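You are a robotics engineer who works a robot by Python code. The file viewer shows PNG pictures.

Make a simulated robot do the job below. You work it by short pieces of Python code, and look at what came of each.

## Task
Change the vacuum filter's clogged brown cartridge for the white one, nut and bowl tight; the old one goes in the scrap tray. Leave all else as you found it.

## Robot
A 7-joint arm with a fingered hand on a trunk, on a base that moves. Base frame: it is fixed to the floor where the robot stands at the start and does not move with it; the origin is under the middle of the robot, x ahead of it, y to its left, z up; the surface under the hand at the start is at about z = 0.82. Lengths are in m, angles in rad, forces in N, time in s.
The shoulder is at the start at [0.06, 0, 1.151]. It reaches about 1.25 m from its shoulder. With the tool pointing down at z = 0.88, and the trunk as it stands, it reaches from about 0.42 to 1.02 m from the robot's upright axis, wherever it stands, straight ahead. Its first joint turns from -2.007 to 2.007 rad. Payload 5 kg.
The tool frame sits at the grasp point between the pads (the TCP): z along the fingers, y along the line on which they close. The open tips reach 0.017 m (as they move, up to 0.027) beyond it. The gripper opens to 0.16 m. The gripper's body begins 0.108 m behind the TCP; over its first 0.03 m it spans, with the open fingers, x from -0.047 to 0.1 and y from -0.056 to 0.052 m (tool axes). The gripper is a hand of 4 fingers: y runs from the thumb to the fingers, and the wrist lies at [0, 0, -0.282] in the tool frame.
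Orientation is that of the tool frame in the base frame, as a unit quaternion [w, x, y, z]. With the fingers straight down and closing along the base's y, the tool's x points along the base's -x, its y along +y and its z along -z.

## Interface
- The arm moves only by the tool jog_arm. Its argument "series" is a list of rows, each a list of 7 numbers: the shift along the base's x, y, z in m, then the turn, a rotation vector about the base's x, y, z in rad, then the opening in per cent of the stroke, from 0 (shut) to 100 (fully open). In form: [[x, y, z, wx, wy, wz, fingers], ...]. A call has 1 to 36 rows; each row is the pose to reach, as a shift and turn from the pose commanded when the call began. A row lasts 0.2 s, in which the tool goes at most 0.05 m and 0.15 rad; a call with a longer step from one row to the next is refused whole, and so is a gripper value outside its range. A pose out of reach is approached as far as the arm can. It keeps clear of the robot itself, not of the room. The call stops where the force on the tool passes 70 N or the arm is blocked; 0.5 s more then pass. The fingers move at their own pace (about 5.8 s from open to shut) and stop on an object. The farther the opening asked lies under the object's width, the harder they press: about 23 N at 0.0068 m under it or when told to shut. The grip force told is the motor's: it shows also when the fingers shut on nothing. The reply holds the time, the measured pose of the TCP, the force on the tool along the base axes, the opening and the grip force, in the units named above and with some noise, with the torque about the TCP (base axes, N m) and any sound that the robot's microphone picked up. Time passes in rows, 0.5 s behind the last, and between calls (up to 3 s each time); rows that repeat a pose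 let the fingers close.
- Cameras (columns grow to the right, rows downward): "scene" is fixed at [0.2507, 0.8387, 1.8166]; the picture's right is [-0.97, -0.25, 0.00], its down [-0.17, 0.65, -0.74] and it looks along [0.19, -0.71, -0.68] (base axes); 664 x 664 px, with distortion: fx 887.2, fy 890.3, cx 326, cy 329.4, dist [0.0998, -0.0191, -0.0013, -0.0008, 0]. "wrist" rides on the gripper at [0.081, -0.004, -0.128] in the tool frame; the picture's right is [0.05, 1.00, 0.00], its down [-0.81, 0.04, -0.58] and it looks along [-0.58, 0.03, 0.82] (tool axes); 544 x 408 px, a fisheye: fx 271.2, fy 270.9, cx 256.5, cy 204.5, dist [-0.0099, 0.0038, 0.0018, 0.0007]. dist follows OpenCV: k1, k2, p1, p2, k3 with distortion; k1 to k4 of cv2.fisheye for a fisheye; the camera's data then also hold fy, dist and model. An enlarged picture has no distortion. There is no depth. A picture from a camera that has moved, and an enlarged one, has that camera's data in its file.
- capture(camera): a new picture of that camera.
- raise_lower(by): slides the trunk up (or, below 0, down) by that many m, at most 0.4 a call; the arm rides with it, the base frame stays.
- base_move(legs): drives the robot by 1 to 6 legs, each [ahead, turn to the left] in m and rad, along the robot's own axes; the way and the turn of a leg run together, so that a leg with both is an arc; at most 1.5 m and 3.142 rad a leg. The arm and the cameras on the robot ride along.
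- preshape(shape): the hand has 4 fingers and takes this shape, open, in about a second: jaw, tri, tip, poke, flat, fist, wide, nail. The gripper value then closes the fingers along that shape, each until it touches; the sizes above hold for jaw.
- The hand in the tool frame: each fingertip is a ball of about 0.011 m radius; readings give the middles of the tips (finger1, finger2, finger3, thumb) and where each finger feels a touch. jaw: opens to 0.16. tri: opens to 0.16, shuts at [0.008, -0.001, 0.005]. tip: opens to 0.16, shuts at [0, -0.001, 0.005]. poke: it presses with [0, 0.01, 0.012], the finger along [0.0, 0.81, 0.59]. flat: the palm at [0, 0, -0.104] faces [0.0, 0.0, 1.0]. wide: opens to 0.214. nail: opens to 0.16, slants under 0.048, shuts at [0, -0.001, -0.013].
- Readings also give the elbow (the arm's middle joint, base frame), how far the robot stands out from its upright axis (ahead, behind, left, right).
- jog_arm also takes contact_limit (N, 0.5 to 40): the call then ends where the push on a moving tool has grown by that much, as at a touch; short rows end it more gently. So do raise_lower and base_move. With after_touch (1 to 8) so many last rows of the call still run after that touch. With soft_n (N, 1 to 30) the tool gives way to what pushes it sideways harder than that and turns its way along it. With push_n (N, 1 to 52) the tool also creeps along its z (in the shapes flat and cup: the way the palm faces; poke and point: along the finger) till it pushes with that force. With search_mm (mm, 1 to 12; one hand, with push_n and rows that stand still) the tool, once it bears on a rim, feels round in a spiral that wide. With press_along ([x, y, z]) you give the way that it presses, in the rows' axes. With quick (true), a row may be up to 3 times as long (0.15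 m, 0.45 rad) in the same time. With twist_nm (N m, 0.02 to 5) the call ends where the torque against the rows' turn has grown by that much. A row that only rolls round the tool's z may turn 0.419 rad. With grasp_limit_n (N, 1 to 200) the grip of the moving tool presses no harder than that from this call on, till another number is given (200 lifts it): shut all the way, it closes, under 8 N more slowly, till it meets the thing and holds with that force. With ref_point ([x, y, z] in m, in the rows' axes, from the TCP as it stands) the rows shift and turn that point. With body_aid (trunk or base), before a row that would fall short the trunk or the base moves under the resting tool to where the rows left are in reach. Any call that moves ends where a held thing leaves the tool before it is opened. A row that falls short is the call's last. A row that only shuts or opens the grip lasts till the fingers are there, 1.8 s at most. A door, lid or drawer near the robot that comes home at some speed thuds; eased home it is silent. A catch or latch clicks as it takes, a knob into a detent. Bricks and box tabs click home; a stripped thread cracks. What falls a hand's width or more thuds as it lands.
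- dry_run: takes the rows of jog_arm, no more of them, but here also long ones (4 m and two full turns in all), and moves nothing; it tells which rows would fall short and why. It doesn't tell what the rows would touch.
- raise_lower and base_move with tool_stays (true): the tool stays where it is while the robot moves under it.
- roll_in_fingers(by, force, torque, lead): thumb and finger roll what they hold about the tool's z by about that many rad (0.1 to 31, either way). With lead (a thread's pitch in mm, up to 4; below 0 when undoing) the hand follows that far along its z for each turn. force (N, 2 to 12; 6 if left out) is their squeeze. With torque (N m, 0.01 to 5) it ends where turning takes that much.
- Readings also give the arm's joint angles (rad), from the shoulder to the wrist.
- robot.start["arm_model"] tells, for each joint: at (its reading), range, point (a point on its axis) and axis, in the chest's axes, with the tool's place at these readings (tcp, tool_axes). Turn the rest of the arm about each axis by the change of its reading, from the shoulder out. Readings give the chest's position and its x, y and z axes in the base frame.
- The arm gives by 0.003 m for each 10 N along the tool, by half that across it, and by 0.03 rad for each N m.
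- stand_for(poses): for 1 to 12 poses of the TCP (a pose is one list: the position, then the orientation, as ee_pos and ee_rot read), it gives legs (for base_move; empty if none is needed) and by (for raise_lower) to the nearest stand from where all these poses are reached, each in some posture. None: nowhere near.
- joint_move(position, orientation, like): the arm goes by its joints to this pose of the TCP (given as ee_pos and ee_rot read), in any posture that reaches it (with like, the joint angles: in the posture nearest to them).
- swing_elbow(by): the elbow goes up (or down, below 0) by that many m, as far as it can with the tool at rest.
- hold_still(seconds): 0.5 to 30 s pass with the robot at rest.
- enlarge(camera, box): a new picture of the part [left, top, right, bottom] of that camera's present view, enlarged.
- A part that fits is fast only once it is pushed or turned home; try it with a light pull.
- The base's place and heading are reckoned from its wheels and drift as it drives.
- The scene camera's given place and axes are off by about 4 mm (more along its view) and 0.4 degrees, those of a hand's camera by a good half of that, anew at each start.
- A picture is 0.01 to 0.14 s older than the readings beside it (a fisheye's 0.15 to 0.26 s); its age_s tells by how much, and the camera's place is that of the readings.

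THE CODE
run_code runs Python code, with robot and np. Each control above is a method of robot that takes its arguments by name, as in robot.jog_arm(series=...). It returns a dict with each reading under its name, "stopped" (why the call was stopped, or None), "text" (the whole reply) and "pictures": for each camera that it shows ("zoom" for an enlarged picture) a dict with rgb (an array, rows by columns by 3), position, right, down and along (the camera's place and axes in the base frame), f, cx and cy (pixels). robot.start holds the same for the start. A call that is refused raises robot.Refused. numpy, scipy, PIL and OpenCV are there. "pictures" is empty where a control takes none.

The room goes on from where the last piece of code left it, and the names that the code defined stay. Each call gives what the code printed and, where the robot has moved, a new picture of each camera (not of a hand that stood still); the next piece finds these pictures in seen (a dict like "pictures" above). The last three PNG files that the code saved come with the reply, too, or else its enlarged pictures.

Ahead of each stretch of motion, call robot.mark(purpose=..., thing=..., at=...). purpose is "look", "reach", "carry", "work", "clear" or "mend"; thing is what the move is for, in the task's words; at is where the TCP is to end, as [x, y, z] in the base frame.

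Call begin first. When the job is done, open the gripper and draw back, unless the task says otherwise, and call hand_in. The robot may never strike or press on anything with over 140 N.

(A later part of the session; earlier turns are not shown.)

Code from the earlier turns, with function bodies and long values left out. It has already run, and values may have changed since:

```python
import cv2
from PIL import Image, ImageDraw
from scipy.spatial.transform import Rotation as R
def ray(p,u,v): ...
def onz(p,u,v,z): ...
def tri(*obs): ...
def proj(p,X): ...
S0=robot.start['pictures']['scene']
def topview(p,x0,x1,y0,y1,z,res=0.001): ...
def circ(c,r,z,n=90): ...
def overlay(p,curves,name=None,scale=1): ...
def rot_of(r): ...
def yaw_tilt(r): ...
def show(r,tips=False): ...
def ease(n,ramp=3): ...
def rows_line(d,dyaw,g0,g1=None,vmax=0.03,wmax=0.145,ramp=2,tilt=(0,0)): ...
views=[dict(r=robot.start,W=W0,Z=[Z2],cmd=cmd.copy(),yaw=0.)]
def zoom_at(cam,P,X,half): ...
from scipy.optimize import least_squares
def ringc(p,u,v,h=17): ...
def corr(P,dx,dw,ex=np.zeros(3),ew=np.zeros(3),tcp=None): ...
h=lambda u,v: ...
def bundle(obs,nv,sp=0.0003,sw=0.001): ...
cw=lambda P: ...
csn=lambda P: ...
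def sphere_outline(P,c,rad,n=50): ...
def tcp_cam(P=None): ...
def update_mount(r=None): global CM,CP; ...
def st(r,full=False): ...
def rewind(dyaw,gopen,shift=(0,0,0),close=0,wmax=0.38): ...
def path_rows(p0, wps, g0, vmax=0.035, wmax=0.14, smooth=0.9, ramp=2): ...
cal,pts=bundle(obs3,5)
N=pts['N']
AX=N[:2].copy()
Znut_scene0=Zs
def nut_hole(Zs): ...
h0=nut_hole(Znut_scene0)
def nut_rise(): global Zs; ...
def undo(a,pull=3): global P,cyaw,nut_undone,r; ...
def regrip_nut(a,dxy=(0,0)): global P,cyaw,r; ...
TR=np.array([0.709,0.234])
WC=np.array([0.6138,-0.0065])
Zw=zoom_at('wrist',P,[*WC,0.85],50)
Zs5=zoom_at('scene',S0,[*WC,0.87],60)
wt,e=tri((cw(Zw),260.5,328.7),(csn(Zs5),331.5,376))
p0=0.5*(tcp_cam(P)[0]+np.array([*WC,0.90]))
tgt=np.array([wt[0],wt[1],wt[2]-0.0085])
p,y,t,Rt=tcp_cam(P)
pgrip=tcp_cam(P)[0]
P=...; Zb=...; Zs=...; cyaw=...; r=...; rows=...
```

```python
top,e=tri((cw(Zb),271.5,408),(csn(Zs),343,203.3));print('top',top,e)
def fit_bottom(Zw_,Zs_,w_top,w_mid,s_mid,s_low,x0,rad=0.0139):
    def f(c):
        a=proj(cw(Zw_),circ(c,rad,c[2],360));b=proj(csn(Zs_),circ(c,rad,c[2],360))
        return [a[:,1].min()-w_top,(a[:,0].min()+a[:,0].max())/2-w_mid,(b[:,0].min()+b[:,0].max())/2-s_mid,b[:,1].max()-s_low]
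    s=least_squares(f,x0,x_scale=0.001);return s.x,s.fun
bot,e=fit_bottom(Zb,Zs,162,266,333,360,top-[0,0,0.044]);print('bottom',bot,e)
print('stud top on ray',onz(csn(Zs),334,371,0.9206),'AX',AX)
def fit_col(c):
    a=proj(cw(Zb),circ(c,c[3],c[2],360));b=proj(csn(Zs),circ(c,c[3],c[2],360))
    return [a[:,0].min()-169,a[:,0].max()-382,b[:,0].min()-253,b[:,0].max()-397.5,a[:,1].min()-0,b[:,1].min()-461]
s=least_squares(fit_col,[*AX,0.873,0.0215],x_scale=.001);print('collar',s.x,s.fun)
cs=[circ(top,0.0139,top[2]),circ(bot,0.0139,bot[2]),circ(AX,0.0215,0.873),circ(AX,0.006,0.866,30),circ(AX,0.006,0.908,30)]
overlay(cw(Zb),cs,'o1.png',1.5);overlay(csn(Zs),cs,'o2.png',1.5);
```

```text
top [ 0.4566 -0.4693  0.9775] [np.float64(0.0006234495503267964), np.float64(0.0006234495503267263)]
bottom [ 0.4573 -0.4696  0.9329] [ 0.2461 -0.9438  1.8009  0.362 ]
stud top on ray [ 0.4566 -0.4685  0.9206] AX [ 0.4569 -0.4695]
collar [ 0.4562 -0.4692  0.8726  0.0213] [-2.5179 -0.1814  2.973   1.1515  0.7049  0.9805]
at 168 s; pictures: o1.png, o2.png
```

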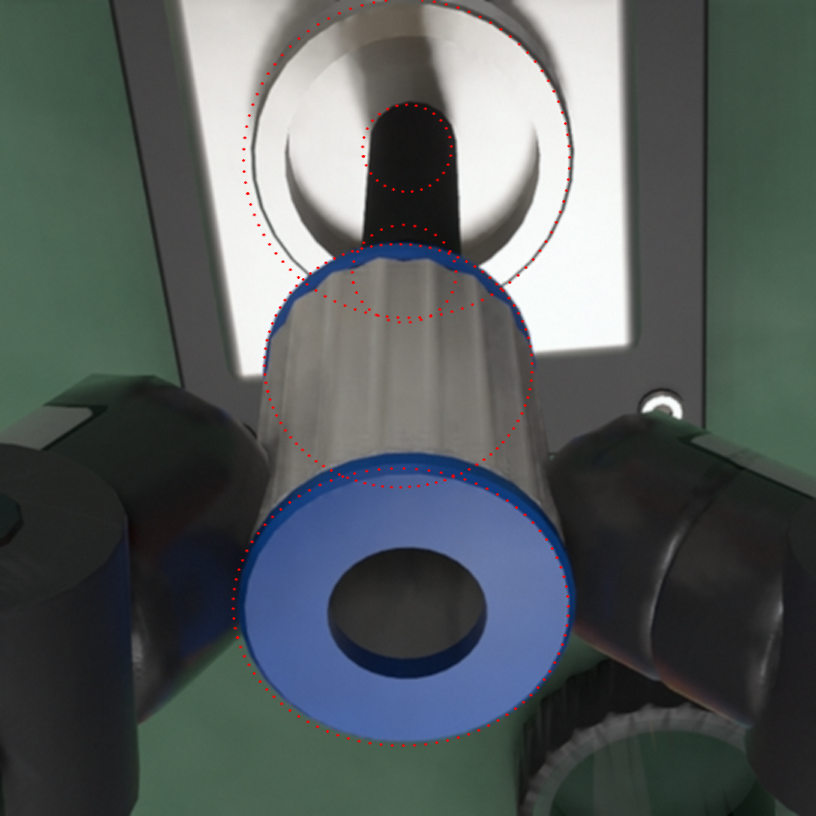

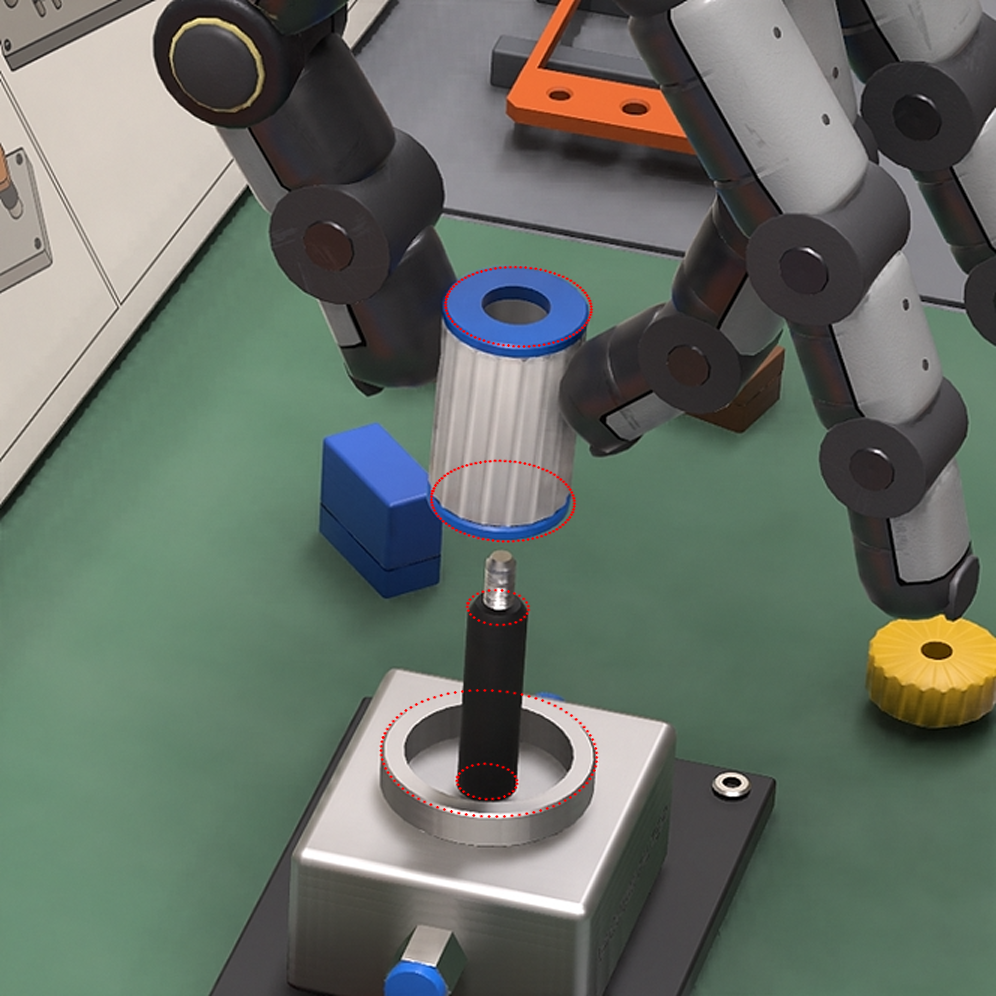

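```python
zs=list(np.cumsum([0.002,0.004]+[0.005]*2+[0.004]*4+[0.005]*5+[0.004,0.003]+[0.002]*4))
rows=[[-0.0007*min(1,(i+1)/2),0.0004*min(1,(i+1)/2),-float(z),0,0,0,0] for i,z in enumerate(zs)];print(zs[-1])
r=robot.jog_arm(series=rows,contact_limit=5);P=st(r)
Zb=robot.enlarge(camera='wrist',box=[195,110,315,230])['pictures']['zoom']
Zs=zoom_at('scene',S0,[0.46,-0.47,0.89],50)
```

```text
0.072
t 172.6 pos [0.4573, -0.4688, 0.9005] yaw 1.347 tilt [-0.0003 -0.0028] F [0.1, 1.2, 2.2] T [0.06, 0.03, 0.03] gap 0.0204 gf 9.9 q [1.648, 0.951, 1.082, 1.939, -1.058, 0.969, -2.948] stopped stopped in row 19: the force on the tool changed by as much as was asked; the commanded pose now lies on the row's line, as far along as the tool got
   by camera place: pos [ 0.4562 -0.4697  0.8998] yaw 1.3483 tilt [ 0.    -0.003]
    shape: tip
    fingertips: [[0.0297, 0.1073, -0.0016], [-0.0001, 0.0207, 0.0055], [-0.0309, 0.0955, 0.0048], [0.0, -0.0232, 0.0041]]
    touch: [-, [-0.0006, 0.0134, 0.0063], -, [-0.0004, -0.0135, 0.0038]]
    joints allow a turn about the tool's z of: [6.283, -0.175]
    stopped in row 19: the force on the tool changed by as much as was asked; the commanded pose now lies on the row's line, as far along as the tool got
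at 173 s; pictures: scene, wrist, 171_zoom.png, 172_zoom.png
```

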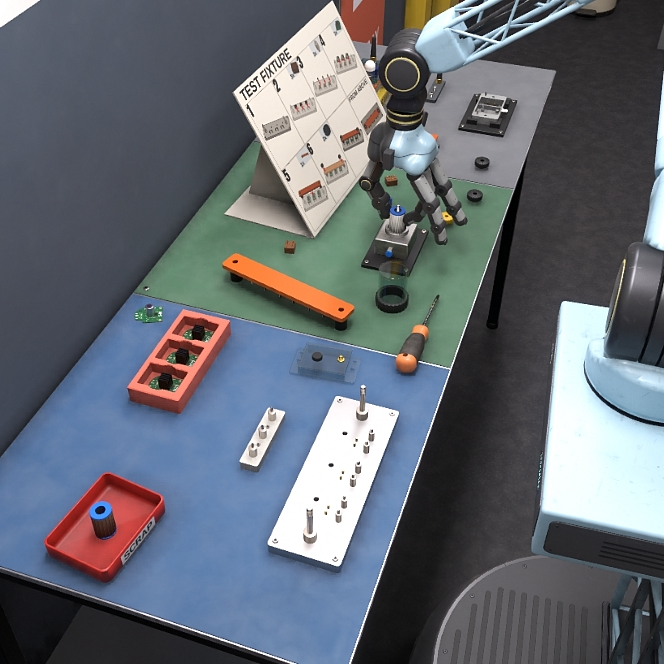

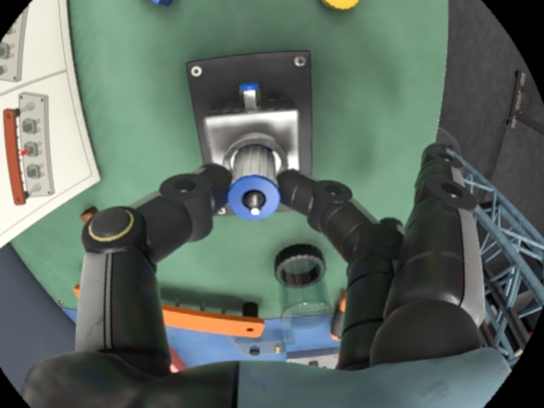

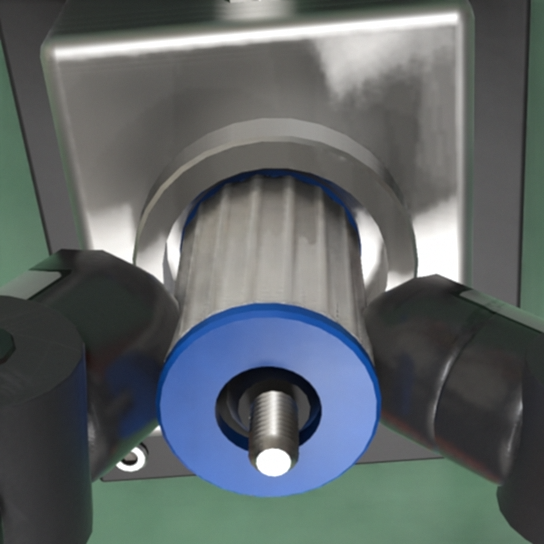

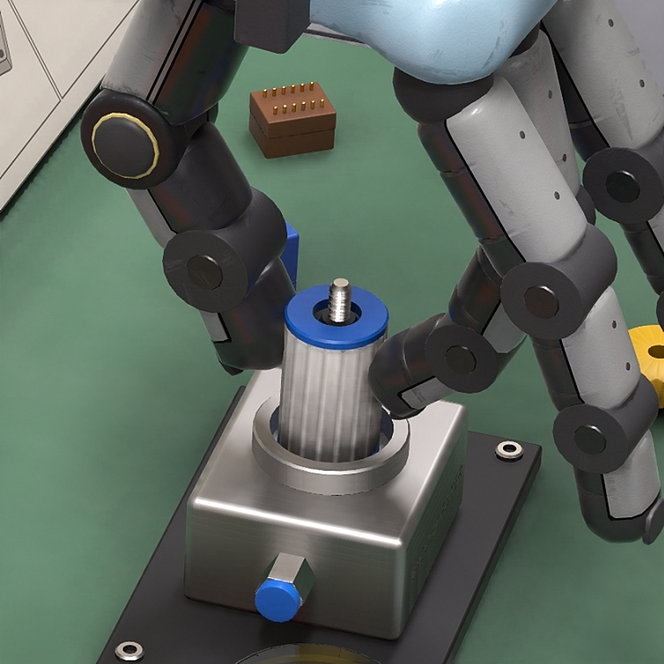

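```python
robot.mark(purpose='clear',thing='white cartridge',at=[*AX,0.90])
r=robot.jog_arm(series=[[0,0,0,0,0,0,27]]);P=st(r)
NP=np.array([0.3785,-0.5777])
robot.mark(purpose='reach',thing='filter nut',at=[*NP,0.839])
p0=tcp_cam(P)[0]
rows=path_rows(p0,[(*AX,0.955,-0.05,28,0.018),(0.40,-0.545,0.95,-0.3,28,0.025),(*NP,0.90,-0.38,27,0.022),(*NP,0.845,-0.38,25,0.016)],27)
r=robot.jog_arm(series=rows);cyaw-=0.38
P=st(r)
Zb=robot.enlarge(camera='wrist',box=[195,120,315,240])['pictures']['zoom']
Zs=zoom_at('scene',S0,[0.42,-0.52,0.87],55)
print(cyaw)
```

```text
t 174.2 pos [0.4574, -0.4704, 0.9007] yaw 1.347 tilt [-0.0003 -0.0028] F [0.8, -0.3, -0.8] T [0.0, -0.04, -0.04] gap 0.0414 gf 0.0 q [1.649, 0.951, 1.082, 1.941, -1.059, 0.967, -2.95] stopped None
   by camera place: pos [ 0.4564 -0.4699  0.8997] yaw 1.3476 tilt [ 0.0011 -0.0021]
    mean force: [-0.1, 0.15, 0.82]
    shape: tip
    fingertips: [[0.0301, 0.1234, -0.0124], [0.0002, 0.0314, 0.0064], [-0.0299, 0.1246, -0.0142], [-0.0001, -0.0333, 0.0055]]
    joints allow a turn about the tool's z of: [6.283, -0.175]
t 178.1 pos [0.379, -0.5786, 0.845] yaw 0.969 tilt [ 0.0027 -0.0008] F [-0.1, 0.0, 0.7] T [-0.02, 0.0, 0.0] gap 0.0389 gf 0.1 q [1.73, 1.021, 0.944, 1.812, -1.054, 0.915, -2.824] stopped None
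   by camera place: pos [ 0.3787 -0.5789  0.8456] yaw 0.9713 tilt [ 0.0043 -0.0021]
    shape: tip
    fingertips: [[0.0296, 0.1245, -0.0147], [0.0, 0.0312, 0.0067], [-0.0303, 0.1241, -0.0148], [-0.0001, -0.0332, 0.0042]]
    joints allow a turn about the tool's z of: [6.283, -0.175]
0.9699999999999981
at 178 s; pictures: scene, wrist, 178_zoom.png, 179_zoom.png
```

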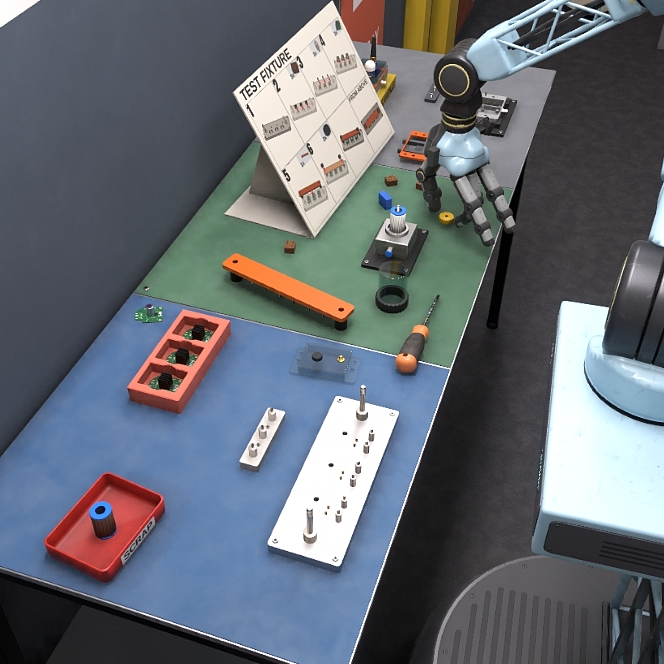

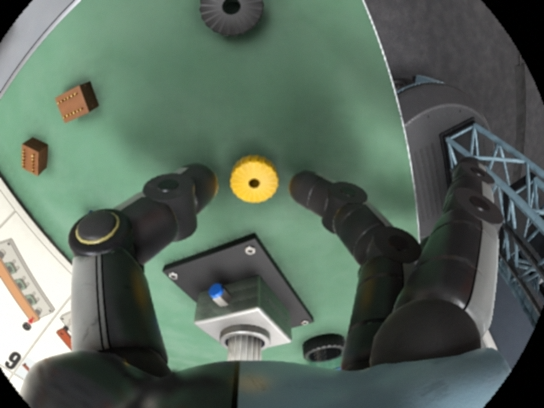

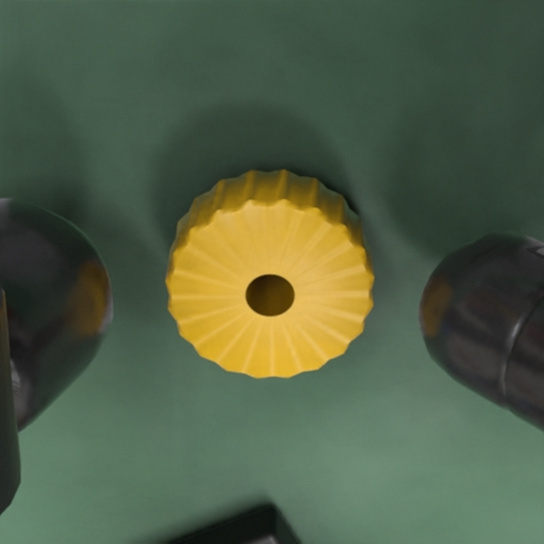

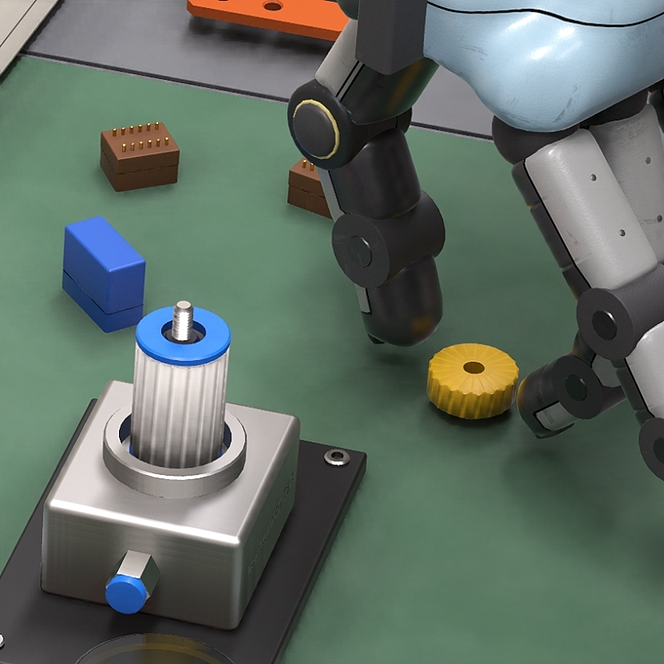

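```python
p,y,t,Rt=tcp_cam(P)
for z in (0.8365,0.838,0.8395):
    q=onz(cw(Zb),270,295,z);print(q,Rt.T@(q-p))
q=onz(cw(Zb),270,295,0.8378)
d=np.array([q[0]-p[0],q[1]-p[1],0.8385-0.8453]);d[:2]*=0.7;print(d)
rows=rows_line(d,0,25,22,vmax=0.003,ramp=1)
r=robot.jog_arm(series=rows+[rows[-1][:6]+[0]],grasp_limit_n=14);P=st(r)
Zn_grip=robot.enlarge(camera='wrist',box=[195,120,315,240])['pictures']['zoom']
Zs=zoom_at('scene',S0,[*NP,0.85],50)
```

```text
[ 0.3796 -0.5775  0.8365] [-0.0016  0.0001  0.0091]
[ 0.3791 -0.5782  0.838 ] [-0.0007  0.      0.0076]
[ 0.3786 -0.579   0.8395] [ 0.0002 -0.      0.0061]
[ 0.0003  0.0005 -0.0068]
t 180.3 pos [0.3795, -0.5773, 0.8385] yaw 0.972 tilt [ 0.0036 -0.0026] F [-0.1, -0.7, 0.5] T [0.01, -0.05, 0.02] gap 0.0235 gf 13.9 q [1.724, 1.028, 0.935, 1.812, -1.061, 0.906, -2.817] stopped None
   by camera place: pos [ 0.379  -0.5784  0.8391] yaw 0.9724 tilt [ 0.0031 -0.0003]
    shape: tip
    fingertips: [[0.0295, 0.1144, -0.0059], [0.0003, 0.0213, 0.0058], [-0.0302, 0.112, -0.0053], [-0.0005, -0.0234, 0.0041]]
    touch: [-, [0.0005, 0.0136, 0.0065], -, [-0.0007, -0.0127, 0.0035]]
    joints allow a turn about the tool's z of: [6.283, -0.175]
at 180 s; pictures: scene, wrist, 183_zoom.png, 184_zoom.png
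```

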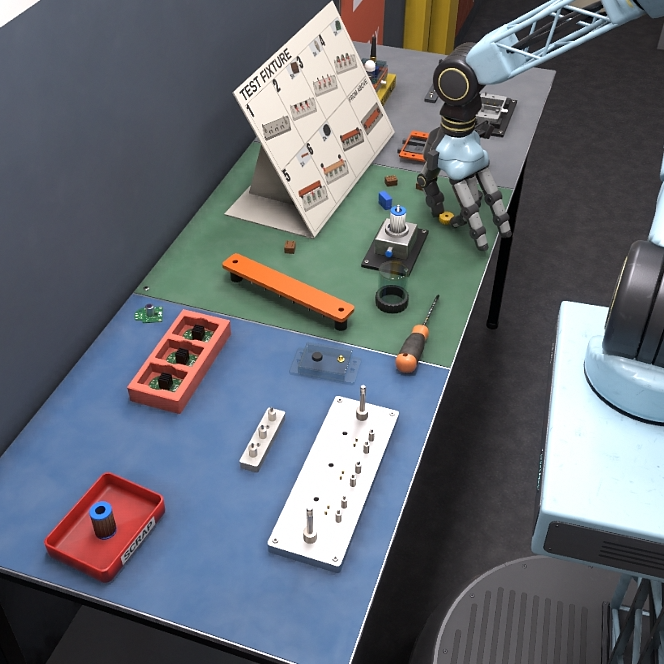

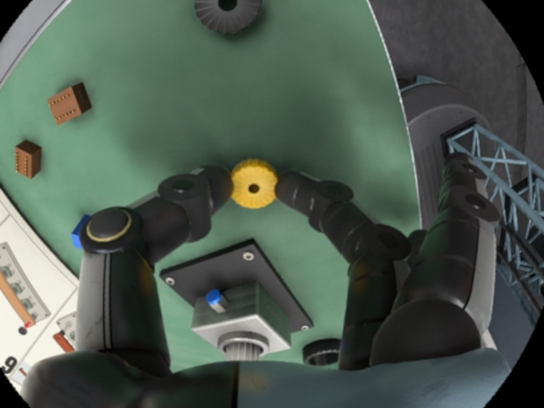

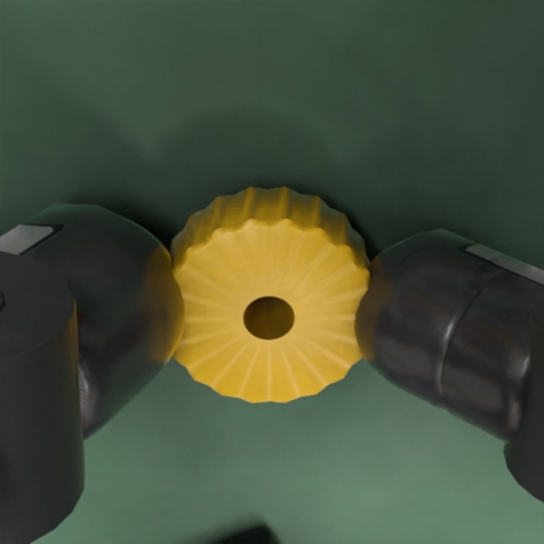

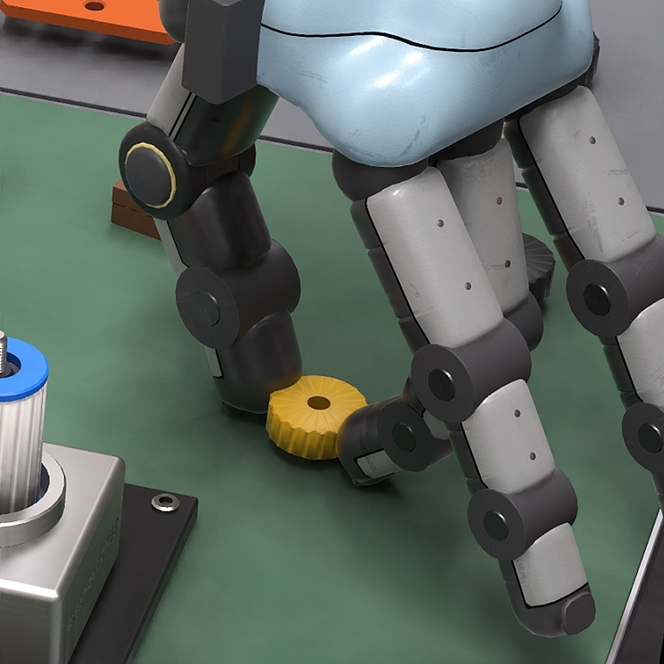

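```python
robot.mark(purpose='carry',thing='filter nut',at=[*AX,0.93])
AX2=np.array([0.4567,-0.4692])
p0=tcp_cam(P)[0]
rows=path_rows(p0,[(*p0[:2],0.86,0,0,0.012),(*p0[:2],0.91,0,0,0.022),(0.40,-0.545,0.958,0.08,0,0.025),(*AX2,0.96,0.26,0,0.02),(*AX2,0.943,0.28,0,0.008)],0)
r=robot.jog_arm(series=rows);cyaw+=0.28
P=st(r)
Zb=robot.enlarge(camera='wrist',box=[195,110,315,230])['pictures']['zoom']
Zs=zoom_at('scene',S0,[0.46,-0.47,0.91],50)
```

```text
t 184.0 pos [0.4577, -0.4677, 0.9429] yaw 1.245 tilt [-0.0005 -0.0028] F [0.3, -0.8, -0.6] T [-0.04, -0.01, 0.0] gap 0.0229 gf 13.7 q [1.669, 0.883, 1.119, 1.934, -0.97, 0.997, -2.899] stopped None
   by camera place: pos [ 0.4568 -0.4678  0.9426] yaw 1.2454 tilt [ 0.0003 -0.0052]
    shape: tip
    fingertips: [[0.0299, 0.0956, 0.005], [0.0003, 0.0213, 0.0058], [-0.0304, 0.0951, 0.0056], [-0.0005, -0.0234, 0.0041]]
    touch: [-, [-0.0003, 0.0139, 0.006], -, [-0.0006, -0.0129, 0.0041]]
    joints allow a turn about the tool's z of: [6.283, -0.175]
at 184 s; pictures: scene, wrist, 188_zoom.png, 189_zoom.png
```

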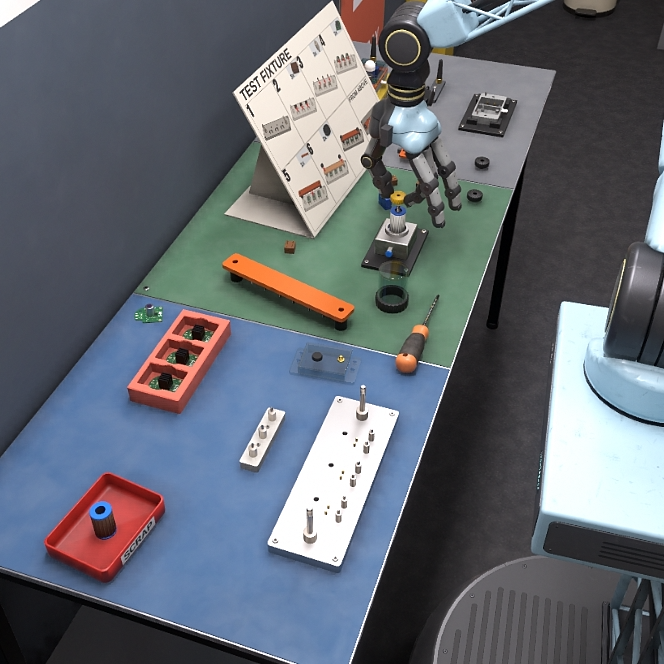

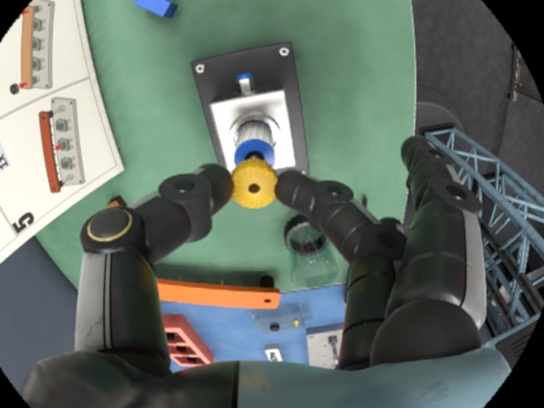

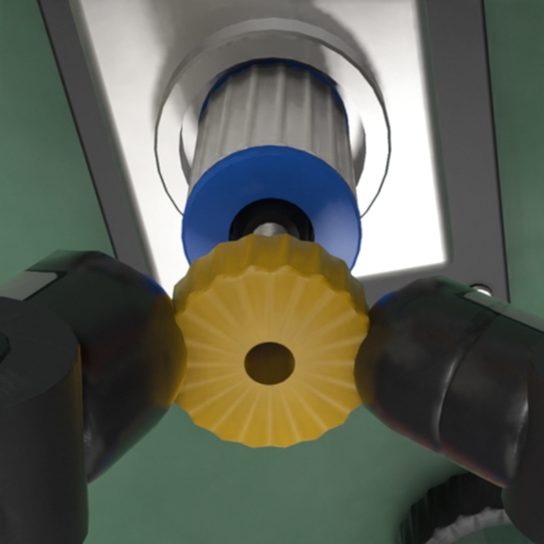

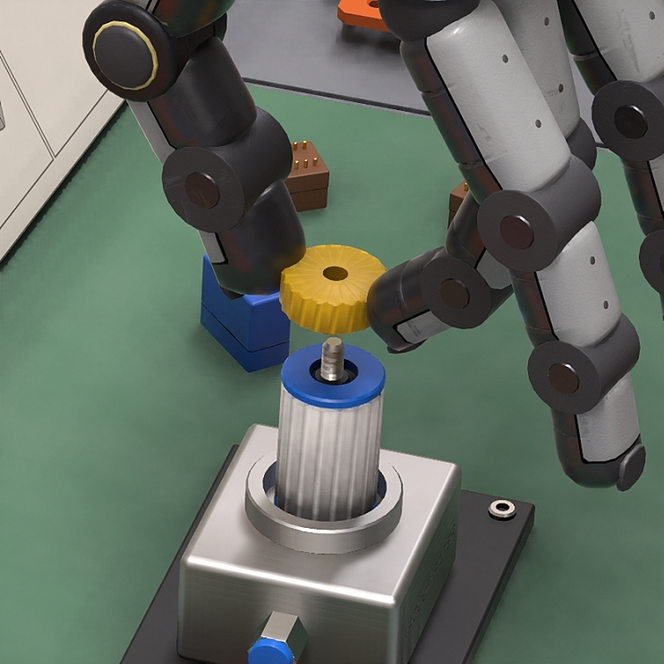

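```python
Zs6=zoom_at('scene',S0,[0.46,-0.47,0.925],25)
def ymask(Z):
    im=cv2.GaussianBlur(Z['rgb'],(0,0),0.8).astype(float)
    s=(im[...,0]+im[...,1])/2-im[...,2]
    return ((im[...,0]>85)&(im[...,0]>1.05*im[...,1])&(im[...,2]<0.55*im[...,1])).astype(np.uint8)
def cyl_pts(x,rad,hh,n=120):
    Rm=R.from_rotvec([x[3],x[4],0]).as_matrix();c=circ([0,0],rad,0,n)
    return np.vstack([c,c-[0,0,hh]])@Rm.T+x[:3]
def fit_nut(Zw_,Zs_,hw,hs,names=None):
    x0=np.r_[tri((cw(Zw_),*hw),(csn(Zs_),*hs))[0],0,0,0.0138,0.01]
    data=[]
    for Z,Q,h_ in ((Zw_,cw(Zw_),hw),(Zs_,csn(Zs_),hs)):
        cs,_=cv2.findContours(ymask(Z),cv2.RETR_EXTERNAL,cv2.CHAIN_APPROX_NONE);c=max(cs,key=cv2.contourArea)[:,0].astype(float)
        w=np.ptp(c[:,0]);c=c[np.abs(c[:,0]-h_[0])<0.39*w][::2];data.append((Q,c,h_,w))
    def f(x):
        res=[]
        for j,(Q,c,h_,w) in enumerate(data):
            off=np.array([x[7],0]) if j else 0
            hull=cv2.convexHull((proj(Q,cyl_pts(x,x[5],x[6]))+off).astype(np.float32))
            res+=[cv2.pointPolygonTest(hull,(float(a),float(b)),True)*200/w for a,b in c]
            res+=list((proj(Q,x[:3])[0]+off-h_)*6*200/w)
        return np.array(res+[(x[6]-0.01)/1e-5])
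    x0=np.r_[x0,0]
    def jac(x):
        stp=np.array([1e-4]*3+[3e-3]*2+[1e-4]*2+[0.3]);return np.stack([(f(x+np.eye(8)[i]*stp)-f(x-np.eye(8)[i]*stp))/(2*stp[i]) for i in range(8)],1)
    s=least_squares(f,x0,jac=jac,x_scale=[.001]*3+[.03]*2+[.001]*2+[3],loss='soft_l1',f_scale=3)
    if names:
        overlay(data[0][0],[cyl_pts(s.x,s.x[5],s.x[6],60)],names[0],1.5);overlay(data[1][0],[cyl_pts(s.x,s.x[5],s.x[6],60)],names[1],1.5)
    return s.x
print('reference, seated',fit_nut(views[5]['Z'][0],Znut_scene0,(267.5,323.5),h0))
print('now',fit_nut(Zb,Zs,(269.3,363),nut_hole(Zs),('o1.png','o2.png')))
Image.fromarray(Zs6['rgb']).save('o3.png')
```

```text
reference, seated [ 0.4569 -0.4702  0.925   0.0163 -0.0047  0.0134  0.01   -0.7838]
now [ 0.4567 -0.4684  0.9426  0.0025 -0.0405  0.0132  0.01   -6.6475]
at 184 s; pictures: o1.png, o2.png, o3.png
```

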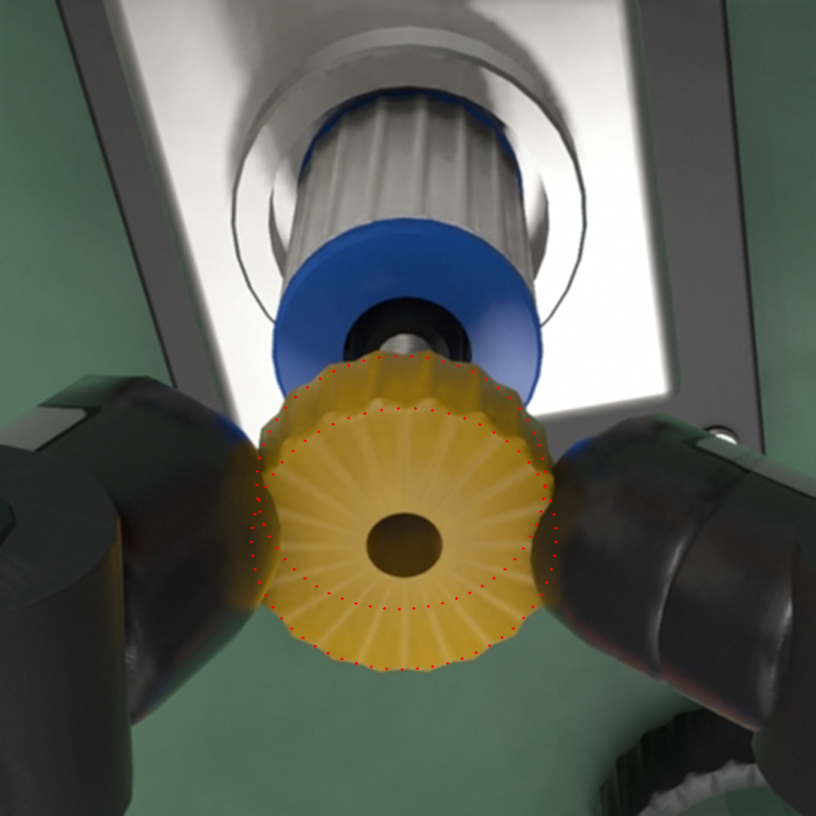

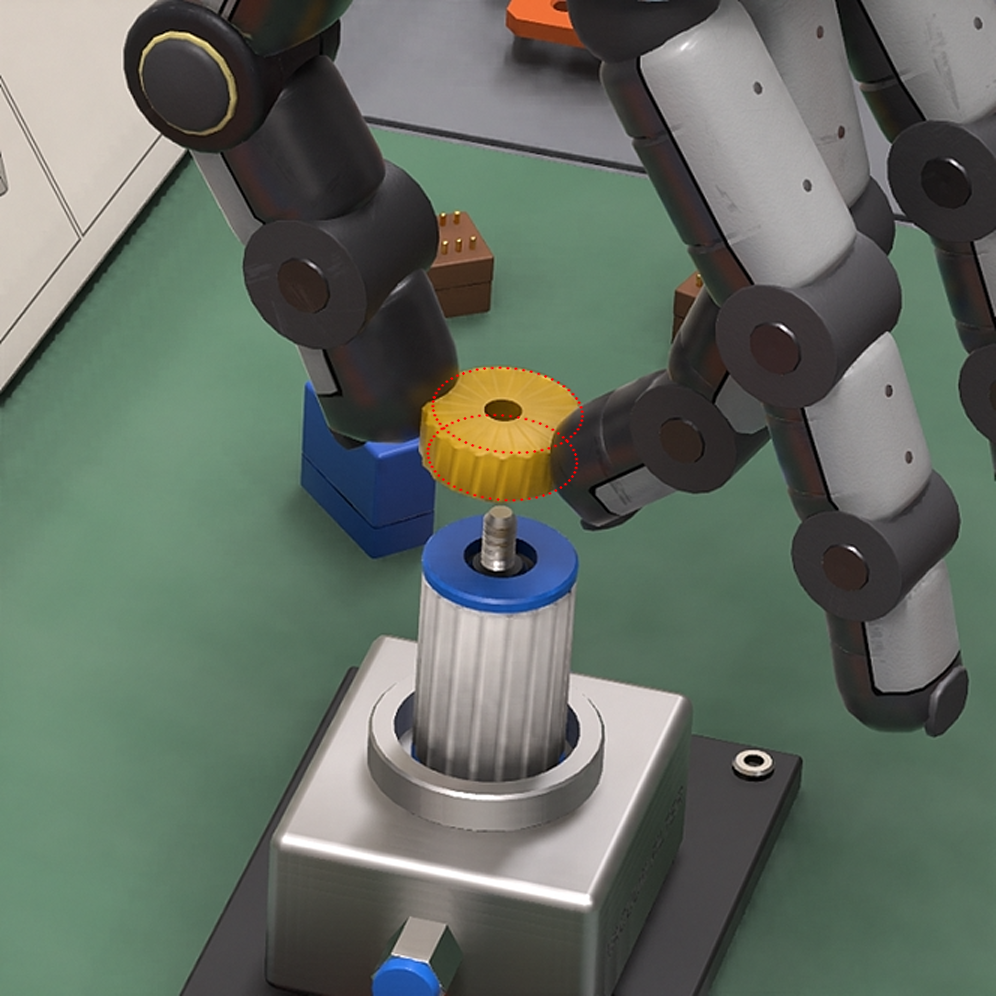

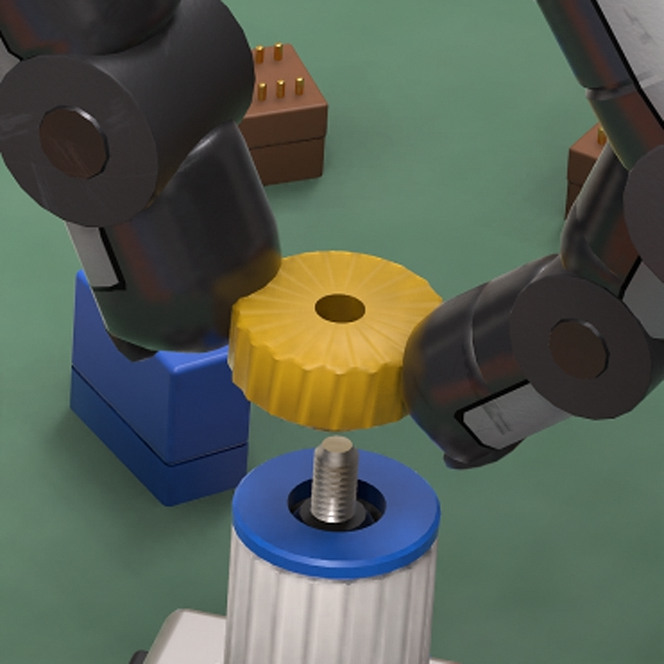

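```python
def register(keys,box=(175,35,335,195),h=20,verbose=True):
    Z=robot.enlarge(camera='wrist',box=list(box))['pictures']['zoom'];Q=cw(Z);ob=[]
    for k in keys:
        u,v=proj(Q,pts[k])[0];q=ringc(Z,u,v,h);ob.append((pts[k],q))
        if verbose:print(k,np.round([u,v],1),np.round(q,1))
    tcp=tcp_cam(Z)[0]
    def mk(x):return lambda Pp:corr(Pp,cal[0:3],cal[3:6],x[:3],x[3:],tcp)
    def f(x):
        Qx=mk(x)(Z);return np.r_[np.concatenate([(proj(Qx,X)[0]-q)/0.6 for X,q in ob]),x[:3]/[0.001,0.001,0.0005],x[3:]/[0.002,0.002,0.005]]
    s=least_squares(f,np.zeros(6),x_scale=.001)
    if verbose:print('reg',s.x,s.fun)
    return mk(s.x),Z
reg,Zr=register('AD')
print(tri((reg(Zb),269.3,363),(csn(Zs),*nut_hole(Zs))))
print('ref by scene at seat',onz(csn(Znut_scene0),*h0,N[2]),N)
overlay(reg(Zb),[circ(AX,0.0213,0.8728),circ(AX,0.0139,0.9103),circ(AX,0.003,0.910,20),circ(AX,0.003,0.9206,20),circ(AX,0.0032,0.942,30)],'o1.png',1.5);
```

```text
A [366.   85.3] [364.7  87.2]
D [ 99.6 143.5] [101.3 146.7]
reg [ 0.0001 -0.0006  0.0006 -0.0008 -0.0001 -0.005 ] [ 1.2501  0.2221 -1.3459 -0.0778  0.1077 -0.5572  1.1544 -0.4185 -0.0543
 -1.0026]
(array([ 0.4573, -0.4683,  0.9422]), [np.float64(0.00031123239191767013), np.float64(0.0003112323919177035)])
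ref by scene at seat [ 0.457  -0.4693  0.9254] [ 0.4569 -0.4695  0.9254]
at 184 s; pictures: o1.png
```

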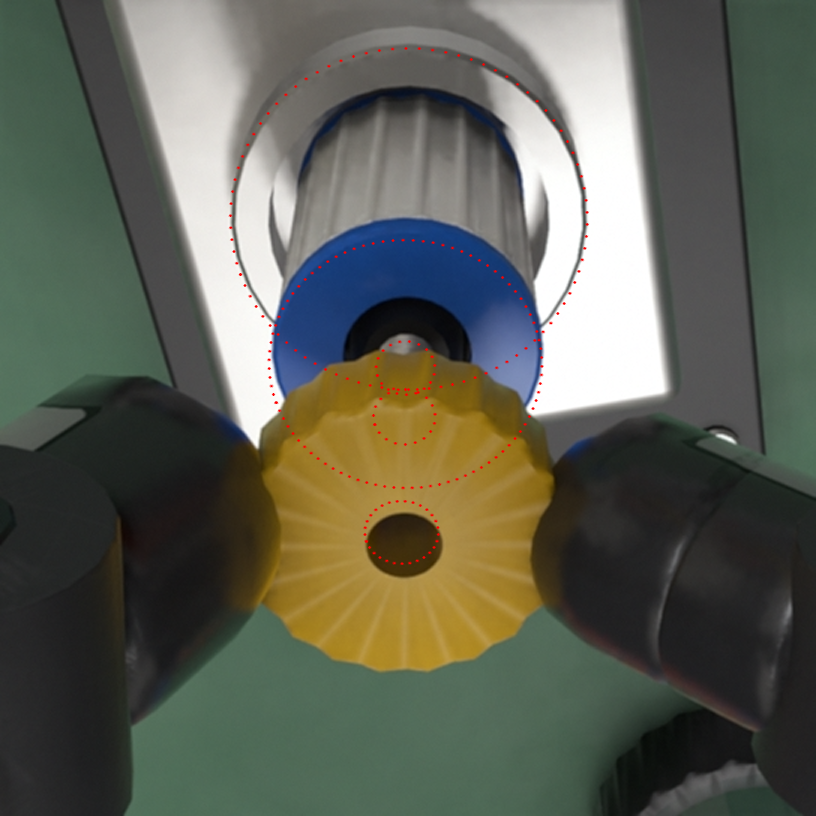

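```python
TY=0.028
rows=[[-0.0003,-0.0006,-0.001,0,TY/2,0,0],[-0.0005,-0.0011,-0.0025,0,TY,0,0]]+[[-0.0005,-0.0011,-0.0025-0.0015*(i+1),0,TY,0,0] for i in range(10)]
r=robot.jog_arm(series=rows,contact_limit=3.5);P=st(r)
Zb=robot.enlarge(camera='wrist',box=[195,110,315,230])['pictures']['zoom']
print('rise',nut_rise(),nut_hole(Zs),h0)
```

```text
t 186.8 pos [0.4569, -0.4682, 0.9295] yaw 1.243 tilt [0.0018 0.0284] F [0.2, -0.1, 1.6] T [0.03, -0.02, 0.0] gap 0.0227 gf 14.2 q [1.641, 0.904, 1.096, 1.918, -0.99, 1.018, -2.885] stopped stopped in row 11: the force on the tool changed by as much as was asked; the commanded pose now lies on the row's line, as far along as the tool got
   by camera place: pos [ 0.4556 -0.4691  0.9314] yaw 1.2443 tilt [0.0019 0.0285]
    shape: tip
    fingertips: [[0.0299, 0.0956, 0.005], [0.0003, 0.0213, 0.0058], [-0.0304, 0.0951, 0.0056], [-0.0005, -0.0234, 0.0041]]
    touch: [-, [0.0008, 0.0139, 0.0059], -, [0.0003, -0.0129, 0.004]]
    joints allow a turn about the tool's z of: [6.283, -0.175]
    stopped in row 11: the force on the tool changed by as much as was asked; the commanded pose now lies on the row's line, as far along as the tool got
rise 4.210095267444043 [334.9206 311.9358] [334.0362 325.1423]
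at 187 s; pictures: scene, wrist, 195_zoom.png, 196_zoom.png
```

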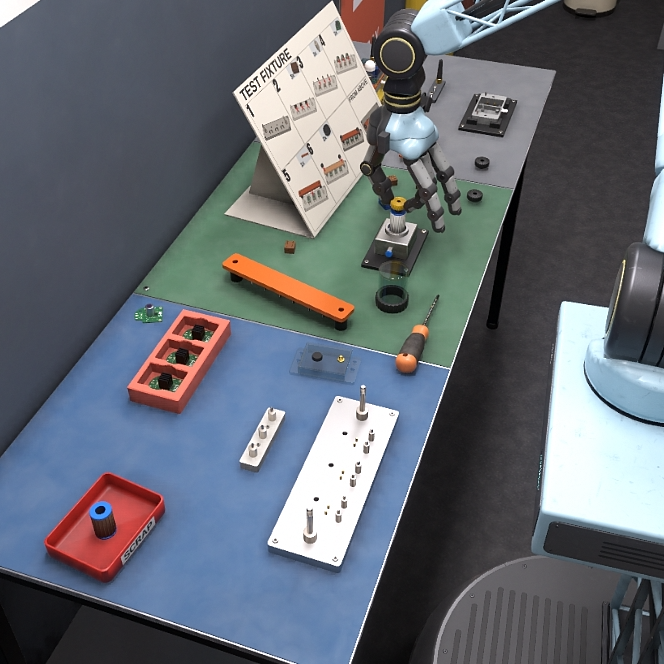

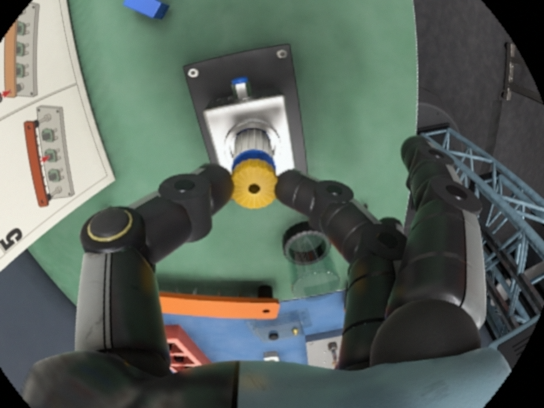

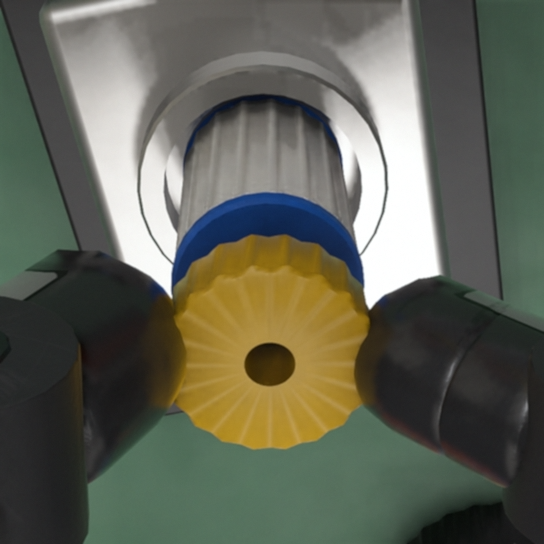

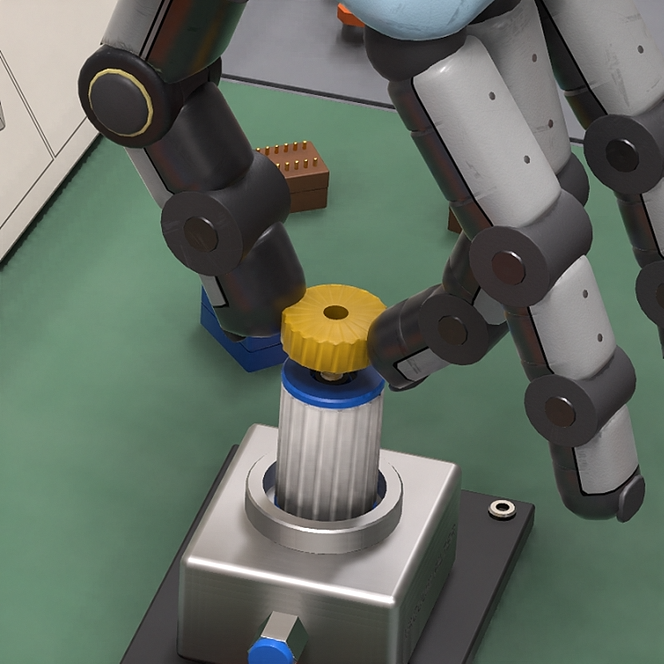

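```python
robot.mark(purpose='work',thing='filter nut',at=[*AX,0.925])
rows=[]
A=2.4
for q in rows_line([0,0,0],-A,0,0,wmax=0.14):
    a=q[5];w=np.clip((-a-1.0)/(A-1.0),0,1)
    rows.append([0,0,0,*map(float,(R.from_rotvec([0,0,a])*R.from_rotvec([0,-TY*w,0])).as_rotvec()),0])
r=robot.jog_arm(series=rows,push_n=2.5,press_along=[0,0,-1],twist_nm=0.18);P=st(r)
Zb=robot.enlarge(camera='wrist',box=[195,110,315,230])['pictures']['zoom']
print('rise',nut_rise(),nut_hole(Zs),h0)
```

```text
t 191.2 pos [0.4564, -0.4682, 0.9292] yaw -1.150 tilt [ 0.0034 -0.0022] F [0.4, 0.3, 1.4] T [0.02, -0.01, 0.04] gap 0.0228 gf 14.2 q [1.293, 0.625, 0.543, 1.934, -0.478, 0.714, -0.885] stopped None
   by camera place: pos [ 0.4563 -0.4691  0.9303] yaw -1.1517 tilt [0.0018 0.0003]
    shape: tip
    fingertips: [[0.0299, 0.0956, 0.005], [0.0003, 0.0213, 0.0058], [-0.0304, 0.0951, 0.0056], [-0.0005, -0.0234, 0.0041]]
    touch: [-, [0.0001, 0.0139, 0.0055], -, [0.0015, -0.0128, 0.0041]]
    joints allow a turn about the tool's z of: [5.236, -2.618]
rise 3.828670942823047 [335.3603 313.1323] [334.0362 325.1423]
at 191 s; pictures: scene, wrist, 200_zoom.png, 201_zoom.png
```

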